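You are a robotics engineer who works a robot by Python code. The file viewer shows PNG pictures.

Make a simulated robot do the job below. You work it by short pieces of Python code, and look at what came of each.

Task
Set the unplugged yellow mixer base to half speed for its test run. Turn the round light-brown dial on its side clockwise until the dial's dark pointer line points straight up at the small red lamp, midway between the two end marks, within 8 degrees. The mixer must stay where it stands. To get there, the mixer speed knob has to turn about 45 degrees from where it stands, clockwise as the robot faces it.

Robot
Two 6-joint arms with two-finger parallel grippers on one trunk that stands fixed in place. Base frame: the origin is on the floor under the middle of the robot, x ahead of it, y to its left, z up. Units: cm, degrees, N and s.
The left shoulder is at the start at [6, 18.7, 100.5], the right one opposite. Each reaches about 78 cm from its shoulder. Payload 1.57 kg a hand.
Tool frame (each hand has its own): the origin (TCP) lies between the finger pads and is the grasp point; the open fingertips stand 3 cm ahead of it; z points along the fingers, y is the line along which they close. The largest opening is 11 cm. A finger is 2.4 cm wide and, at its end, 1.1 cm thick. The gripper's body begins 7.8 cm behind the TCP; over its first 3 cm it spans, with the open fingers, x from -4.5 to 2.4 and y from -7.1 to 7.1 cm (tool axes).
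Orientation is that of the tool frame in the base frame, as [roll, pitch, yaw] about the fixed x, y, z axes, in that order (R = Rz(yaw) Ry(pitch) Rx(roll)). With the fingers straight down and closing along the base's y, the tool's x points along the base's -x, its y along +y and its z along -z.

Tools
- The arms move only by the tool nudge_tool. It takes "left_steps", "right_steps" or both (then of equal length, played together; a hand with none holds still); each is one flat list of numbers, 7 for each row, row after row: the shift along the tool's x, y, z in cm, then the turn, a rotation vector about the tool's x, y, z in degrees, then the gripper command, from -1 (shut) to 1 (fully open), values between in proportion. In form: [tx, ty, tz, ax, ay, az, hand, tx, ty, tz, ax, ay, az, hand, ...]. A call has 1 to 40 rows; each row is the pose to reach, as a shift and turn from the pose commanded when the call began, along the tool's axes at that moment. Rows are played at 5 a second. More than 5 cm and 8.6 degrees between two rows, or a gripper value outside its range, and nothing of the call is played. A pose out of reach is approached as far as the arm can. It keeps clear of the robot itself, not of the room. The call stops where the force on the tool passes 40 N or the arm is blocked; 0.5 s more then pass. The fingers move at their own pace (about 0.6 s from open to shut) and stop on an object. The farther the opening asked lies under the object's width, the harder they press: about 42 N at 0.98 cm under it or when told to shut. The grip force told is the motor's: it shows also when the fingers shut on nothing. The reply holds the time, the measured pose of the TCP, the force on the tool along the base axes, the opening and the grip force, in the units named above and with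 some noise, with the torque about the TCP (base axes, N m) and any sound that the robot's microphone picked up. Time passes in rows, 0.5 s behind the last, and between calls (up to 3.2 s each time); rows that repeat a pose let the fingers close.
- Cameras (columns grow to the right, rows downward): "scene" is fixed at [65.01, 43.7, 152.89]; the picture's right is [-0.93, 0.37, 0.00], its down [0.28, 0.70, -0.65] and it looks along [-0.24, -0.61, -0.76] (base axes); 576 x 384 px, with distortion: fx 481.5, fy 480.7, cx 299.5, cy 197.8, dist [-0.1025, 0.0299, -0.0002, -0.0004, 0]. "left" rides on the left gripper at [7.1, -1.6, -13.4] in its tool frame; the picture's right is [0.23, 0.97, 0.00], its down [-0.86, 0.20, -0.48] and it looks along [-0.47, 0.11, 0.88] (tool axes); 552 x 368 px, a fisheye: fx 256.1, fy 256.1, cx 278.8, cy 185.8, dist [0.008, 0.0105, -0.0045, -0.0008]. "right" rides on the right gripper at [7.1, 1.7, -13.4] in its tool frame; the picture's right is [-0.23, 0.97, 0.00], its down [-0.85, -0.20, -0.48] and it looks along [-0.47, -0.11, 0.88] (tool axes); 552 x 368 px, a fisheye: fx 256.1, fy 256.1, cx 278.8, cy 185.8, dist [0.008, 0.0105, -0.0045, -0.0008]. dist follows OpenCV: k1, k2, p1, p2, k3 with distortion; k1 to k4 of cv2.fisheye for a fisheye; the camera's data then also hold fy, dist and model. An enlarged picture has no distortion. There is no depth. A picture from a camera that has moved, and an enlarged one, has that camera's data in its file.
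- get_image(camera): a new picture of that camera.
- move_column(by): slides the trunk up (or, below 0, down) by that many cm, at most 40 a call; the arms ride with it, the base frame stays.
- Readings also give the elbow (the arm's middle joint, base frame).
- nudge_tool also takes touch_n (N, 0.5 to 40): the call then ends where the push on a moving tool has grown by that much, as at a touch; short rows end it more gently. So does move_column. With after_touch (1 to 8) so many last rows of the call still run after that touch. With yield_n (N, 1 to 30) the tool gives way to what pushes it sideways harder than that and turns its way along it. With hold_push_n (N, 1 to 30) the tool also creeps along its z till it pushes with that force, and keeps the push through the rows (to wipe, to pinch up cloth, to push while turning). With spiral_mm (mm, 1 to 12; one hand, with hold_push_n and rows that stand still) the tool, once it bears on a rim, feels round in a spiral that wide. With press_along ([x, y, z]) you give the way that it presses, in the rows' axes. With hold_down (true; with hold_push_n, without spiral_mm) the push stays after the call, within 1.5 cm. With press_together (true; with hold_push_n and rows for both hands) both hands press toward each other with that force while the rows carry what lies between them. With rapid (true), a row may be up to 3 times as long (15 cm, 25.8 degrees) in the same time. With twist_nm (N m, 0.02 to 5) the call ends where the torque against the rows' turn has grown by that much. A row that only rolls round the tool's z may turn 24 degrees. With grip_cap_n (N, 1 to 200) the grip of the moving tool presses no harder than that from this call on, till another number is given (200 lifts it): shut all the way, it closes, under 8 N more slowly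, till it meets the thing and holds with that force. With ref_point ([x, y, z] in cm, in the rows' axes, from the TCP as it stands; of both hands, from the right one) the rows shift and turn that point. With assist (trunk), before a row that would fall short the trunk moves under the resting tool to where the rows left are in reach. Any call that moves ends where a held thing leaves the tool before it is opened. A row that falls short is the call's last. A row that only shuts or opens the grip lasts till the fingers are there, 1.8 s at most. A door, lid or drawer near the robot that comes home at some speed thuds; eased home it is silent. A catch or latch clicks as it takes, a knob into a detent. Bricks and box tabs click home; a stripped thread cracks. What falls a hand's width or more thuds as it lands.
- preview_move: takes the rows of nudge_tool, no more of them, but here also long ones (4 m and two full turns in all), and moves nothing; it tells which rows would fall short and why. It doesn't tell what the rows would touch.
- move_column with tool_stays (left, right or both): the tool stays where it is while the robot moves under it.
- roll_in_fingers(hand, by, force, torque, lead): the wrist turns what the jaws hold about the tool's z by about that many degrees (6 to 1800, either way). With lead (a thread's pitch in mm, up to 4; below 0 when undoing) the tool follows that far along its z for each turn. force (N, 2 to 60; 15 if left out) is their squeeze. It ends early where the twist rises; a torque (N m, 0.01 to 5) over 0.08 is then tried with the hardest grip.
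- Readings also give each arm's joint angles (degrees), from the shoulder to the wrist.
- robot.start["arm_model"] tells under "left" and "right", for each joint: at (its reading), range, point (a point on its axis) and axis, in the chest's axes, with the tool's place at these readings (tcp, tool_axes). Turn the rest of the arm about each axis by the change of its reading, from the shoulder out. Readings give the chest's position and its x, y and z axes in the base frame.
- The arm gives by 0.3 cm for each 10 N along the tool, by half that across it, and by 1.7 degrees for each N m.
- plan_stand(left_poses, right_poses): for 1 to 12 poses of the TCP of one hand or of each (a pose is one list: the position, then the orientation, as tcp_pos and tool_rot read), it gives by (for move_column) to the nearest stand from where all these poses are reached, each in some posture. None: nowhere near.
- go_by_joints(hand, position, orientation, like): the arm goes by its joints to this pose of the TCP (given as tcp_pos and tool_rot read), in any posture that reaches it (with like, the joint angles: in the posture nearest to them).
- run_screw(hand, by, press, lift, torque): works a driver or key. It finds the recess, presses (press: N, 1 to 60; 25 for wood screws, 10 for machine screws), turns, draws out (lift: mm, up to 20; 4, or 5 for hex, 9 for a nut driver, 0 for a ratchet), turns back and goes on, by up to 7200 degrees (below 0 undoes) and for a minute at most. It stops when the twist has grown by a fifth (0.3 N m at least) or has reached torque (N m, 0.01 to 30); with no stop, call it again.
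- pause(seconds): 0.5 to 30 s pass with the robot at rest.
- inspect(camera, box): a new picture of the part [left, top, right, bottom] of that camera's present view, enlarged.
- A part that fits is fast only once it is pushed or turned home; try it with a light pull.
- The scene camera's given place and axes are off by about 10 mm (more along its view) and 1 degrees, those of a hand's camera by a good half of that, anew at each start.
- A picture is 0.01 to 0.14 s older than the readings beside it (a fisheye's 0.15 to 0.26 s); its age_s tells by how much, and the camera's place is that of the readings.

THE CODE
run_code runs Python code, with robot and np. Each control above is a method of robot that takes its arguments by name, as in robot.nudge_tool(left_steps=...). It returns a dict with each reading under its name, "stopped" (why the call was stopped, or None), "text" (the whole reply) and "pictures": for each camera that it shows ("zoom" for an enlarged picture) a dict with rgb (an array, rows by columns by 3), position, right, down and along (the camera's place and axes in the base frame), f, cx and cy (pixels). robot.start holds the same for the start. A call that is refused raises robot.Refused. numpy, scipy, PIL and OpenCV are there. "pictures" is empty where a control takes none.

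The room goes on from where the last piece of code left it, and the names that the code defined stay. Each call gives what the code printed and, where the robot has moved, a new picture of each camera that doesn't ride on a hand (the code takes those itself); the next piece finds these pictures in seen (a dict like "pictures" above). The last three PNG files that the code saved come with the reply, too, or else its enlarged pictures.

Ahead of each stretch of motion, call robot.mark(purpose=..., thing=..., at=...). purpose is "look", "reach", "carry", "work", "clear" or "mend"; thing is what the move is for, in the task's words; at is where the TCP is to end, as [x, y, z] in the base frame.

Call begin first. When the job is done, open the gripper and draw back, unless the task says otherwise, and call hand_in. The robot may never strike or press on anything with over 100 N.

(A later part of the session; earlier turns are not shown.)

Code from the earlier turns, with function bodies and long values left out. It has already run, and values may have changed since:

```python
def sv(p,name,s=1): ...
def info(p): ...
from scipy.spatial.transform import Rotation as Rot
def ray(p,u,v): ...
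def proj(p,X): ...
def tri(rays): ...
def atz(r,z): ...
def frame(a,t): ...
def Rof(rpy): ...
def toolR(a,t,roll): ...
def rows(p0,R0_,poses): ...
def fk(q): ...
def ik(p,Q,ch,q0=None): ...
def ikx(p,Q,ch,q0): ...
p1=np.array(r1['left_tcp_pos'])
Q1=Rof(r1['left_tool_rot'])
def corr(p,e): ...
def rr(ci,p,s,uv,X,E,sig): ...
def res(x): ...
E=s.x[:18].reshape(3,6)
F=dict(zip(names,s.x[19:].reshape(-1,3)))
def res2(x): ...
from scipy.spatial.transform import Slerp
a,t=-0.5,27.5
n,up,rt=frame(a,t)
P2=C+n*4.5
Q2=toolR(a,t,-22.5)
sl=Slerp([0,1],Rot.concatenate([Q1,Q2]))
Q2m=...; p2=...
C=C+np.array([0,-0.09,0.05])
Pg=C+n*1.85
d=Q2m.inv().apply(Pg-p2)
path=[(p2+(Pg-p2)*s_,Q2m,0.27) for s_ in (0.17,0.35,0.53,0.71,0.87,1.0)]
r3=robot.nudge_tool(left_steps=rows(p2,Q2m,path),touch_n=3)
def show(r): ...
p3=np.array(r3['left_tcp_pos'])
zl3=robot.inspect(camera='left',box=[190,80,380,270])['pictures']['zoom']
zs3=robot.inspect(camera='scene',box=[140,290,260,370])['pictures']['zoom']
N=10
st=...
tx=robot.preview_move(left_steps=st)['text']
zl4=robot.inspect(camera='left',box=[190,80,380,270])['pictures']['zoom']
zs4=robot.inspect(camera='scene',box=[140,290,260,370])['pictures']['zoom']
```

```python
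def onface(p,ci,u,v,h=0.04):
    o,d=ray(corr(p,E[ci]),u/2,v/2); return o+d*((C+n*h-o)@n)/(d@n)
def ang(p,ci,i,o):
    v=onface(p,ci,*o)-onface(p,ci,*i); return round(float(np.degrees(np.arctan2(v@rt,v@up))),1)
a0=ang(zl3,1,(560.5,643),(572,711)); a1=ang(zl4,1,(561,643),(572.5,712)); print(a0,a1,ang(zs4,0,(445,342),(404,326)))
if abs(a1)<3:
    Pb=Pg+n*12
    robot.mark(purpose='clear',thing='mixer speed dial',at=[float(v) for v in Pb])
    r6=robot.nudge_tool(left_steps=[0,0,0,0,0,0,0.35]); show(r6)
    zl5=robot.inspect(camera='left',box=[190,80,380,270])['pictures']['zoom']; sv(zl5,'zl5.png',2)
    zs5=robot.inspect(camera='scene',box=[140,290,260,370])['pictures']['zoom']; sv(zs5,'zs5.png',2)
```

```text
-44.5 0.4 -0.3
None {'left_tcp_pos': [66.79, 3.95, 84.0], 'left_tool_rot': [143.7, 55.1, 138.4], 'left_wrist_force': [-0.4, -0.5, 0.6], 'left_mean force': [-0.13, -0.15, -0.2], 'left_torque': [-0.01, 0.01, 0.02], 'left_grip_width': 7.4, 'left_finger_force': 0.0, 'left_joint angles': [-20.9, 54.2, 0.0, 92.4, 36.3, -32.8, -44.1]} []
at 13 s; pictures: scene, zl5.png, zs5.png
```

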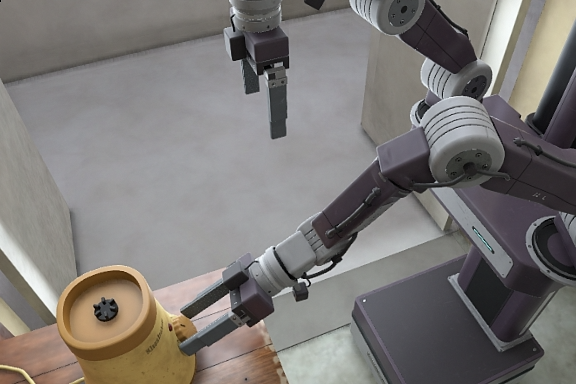

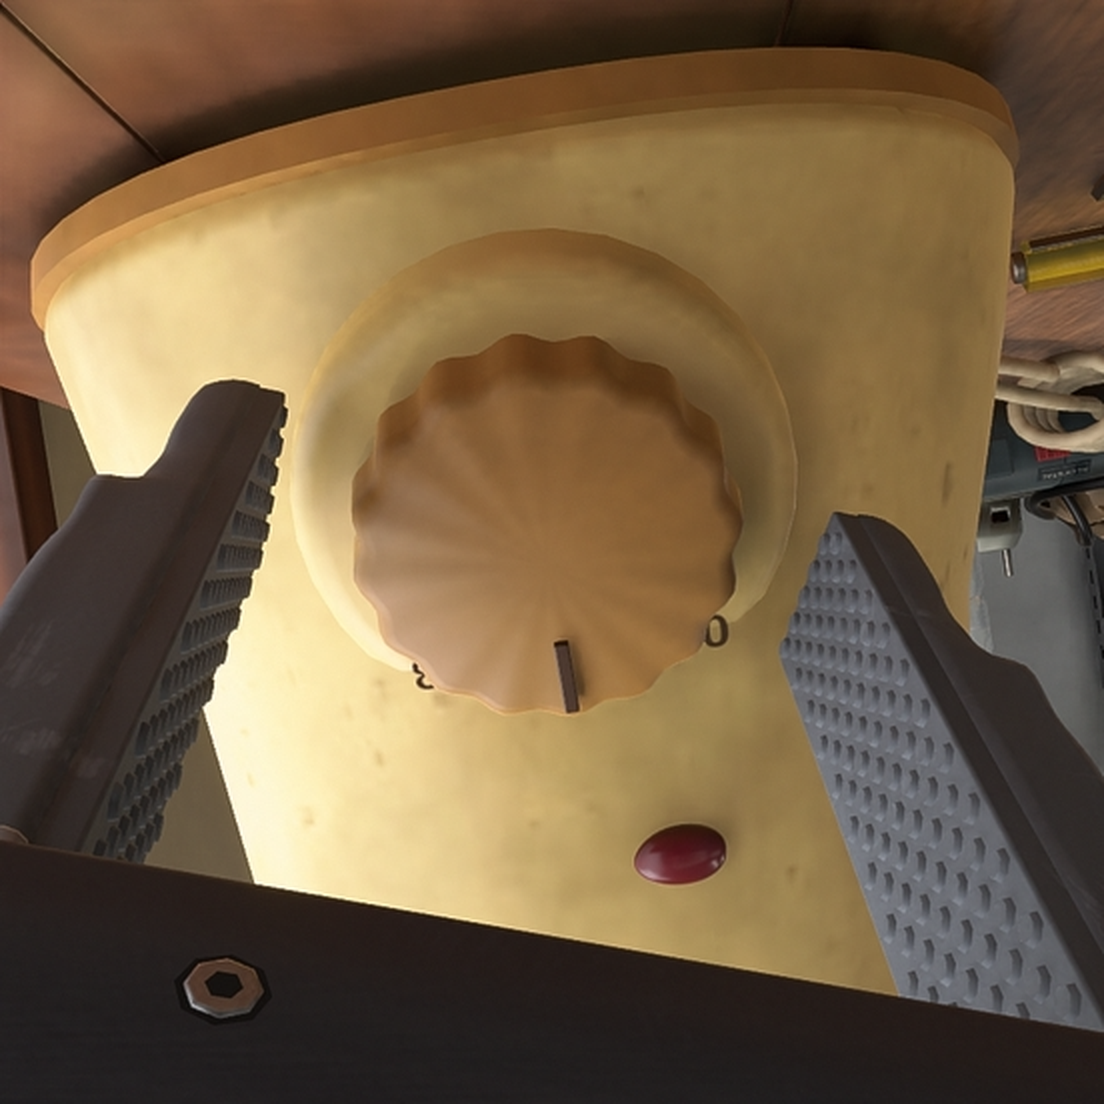

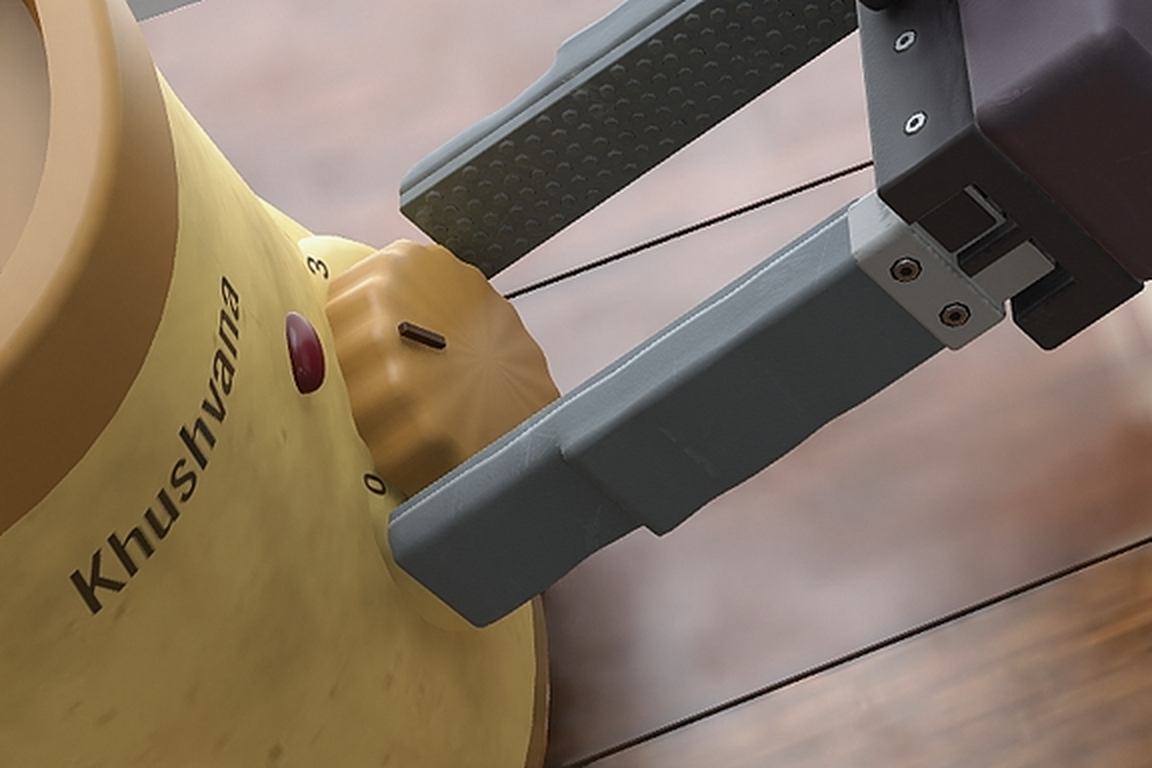

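```python
N=8; st=[]
for i in range(1,N+1):
    s_=i/N; s_=s_*s_*(3-2*s_); st+=[0,0,-12*s_,0,0,0,0.35+0.65*s_]
tx=robot.preview_move(left_steps=st)['text']; print(tx)
if 'every row' in tx:
    r7=robot.nudge_tool(left_steps=st); show(r7)
zl6=robot.inspect(camera='left',box=[220,70,335,185])['pictures']['zoom']; sv(zl6,'zl6.png',2)
zs6=robot.inspect(camera='scene',box=[140,290,260,370])['pictures']['zoom']; sv(zs6,'zs6.png',2)
for r_ in (1.23,2.3): print((2*proj(corr(zl6,E[1]),C+n*.04+up*r_)).round(),(2*proj(corr(zs6,E[0]),F['c']+n*.04+up*r_)).round())
```

```text
every row is in reach
None {'left_tcp_pos': [56.08, 3.91, 89.49], 'left_tool_rot': [142.8, 55.1, 137.6], 'left_wrist_force': [0.3, 0.4, -0.9], 'left_torque': [0.02, 0.01, 0.02], 'left_grip_width': 10.88, 'left_finger_force': 0.0, 'left_joint angles': [-27.9, 34.3, 0.0, 122.0, 38.3, -43.0, -39.1]} []
[626. 682.] [446. 342.]
[639. 762.] [407. 326.]
at 15 s; pictures: scene, zl6.png, zs6.png
```

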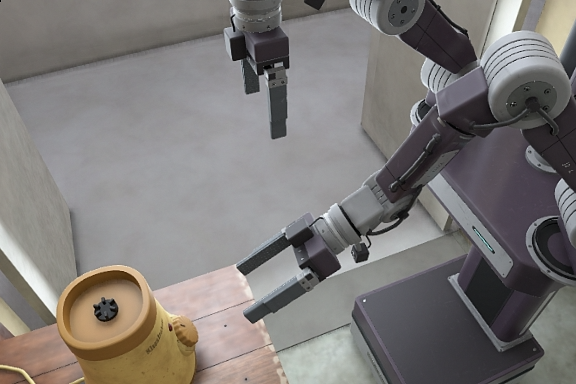

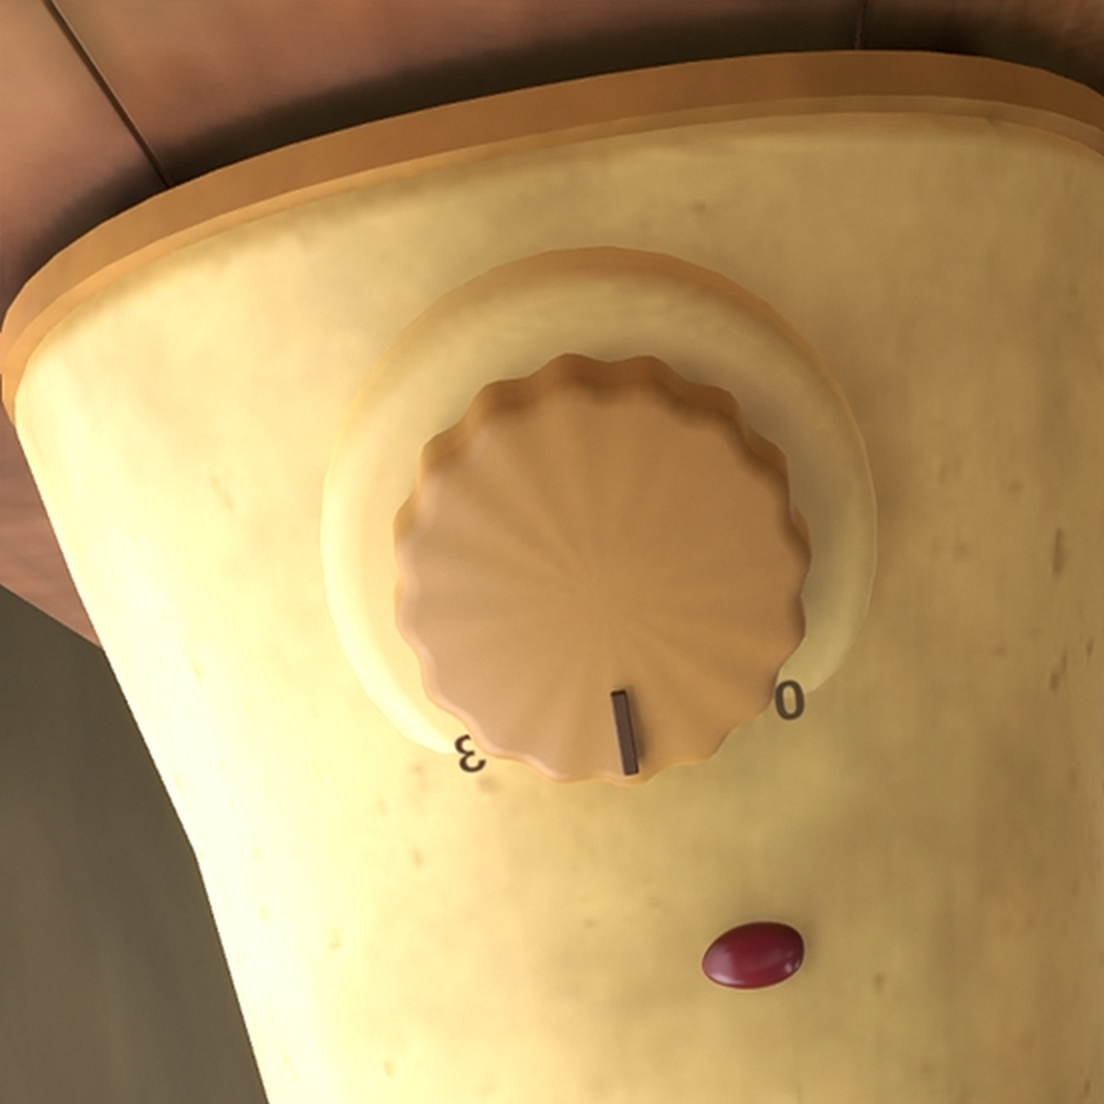

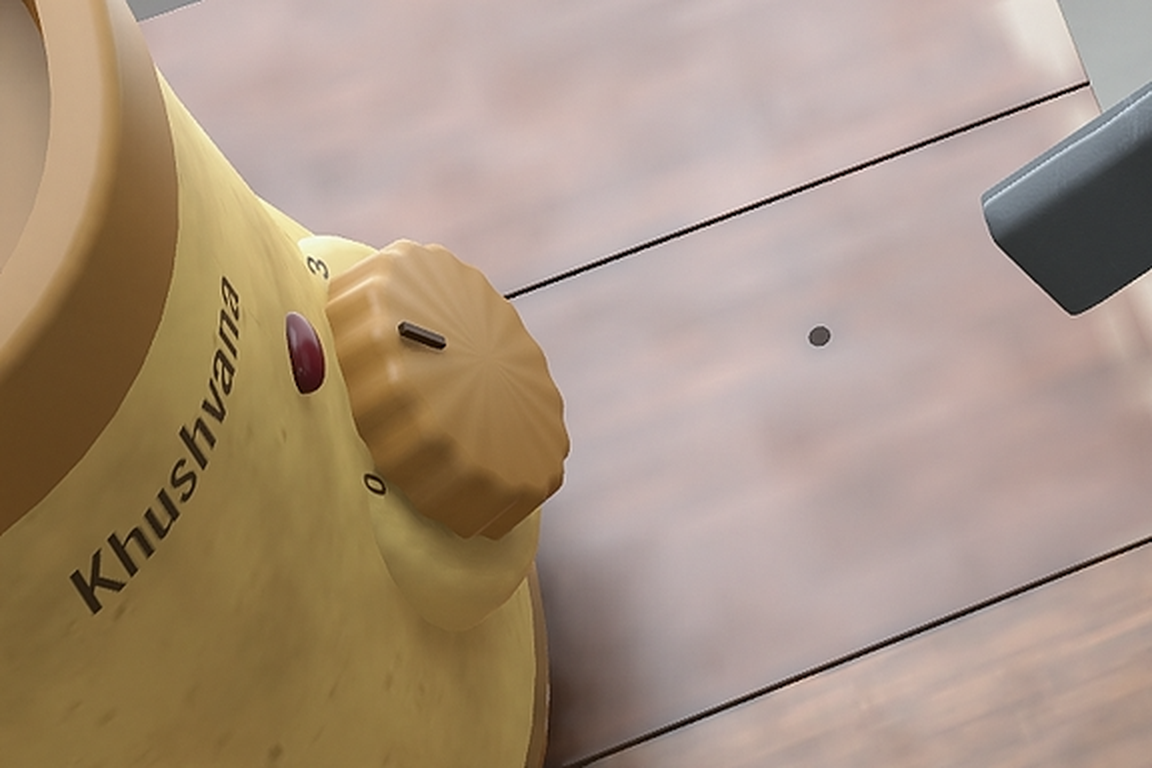

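Request:
hand_in()

```text
Handed in.
```

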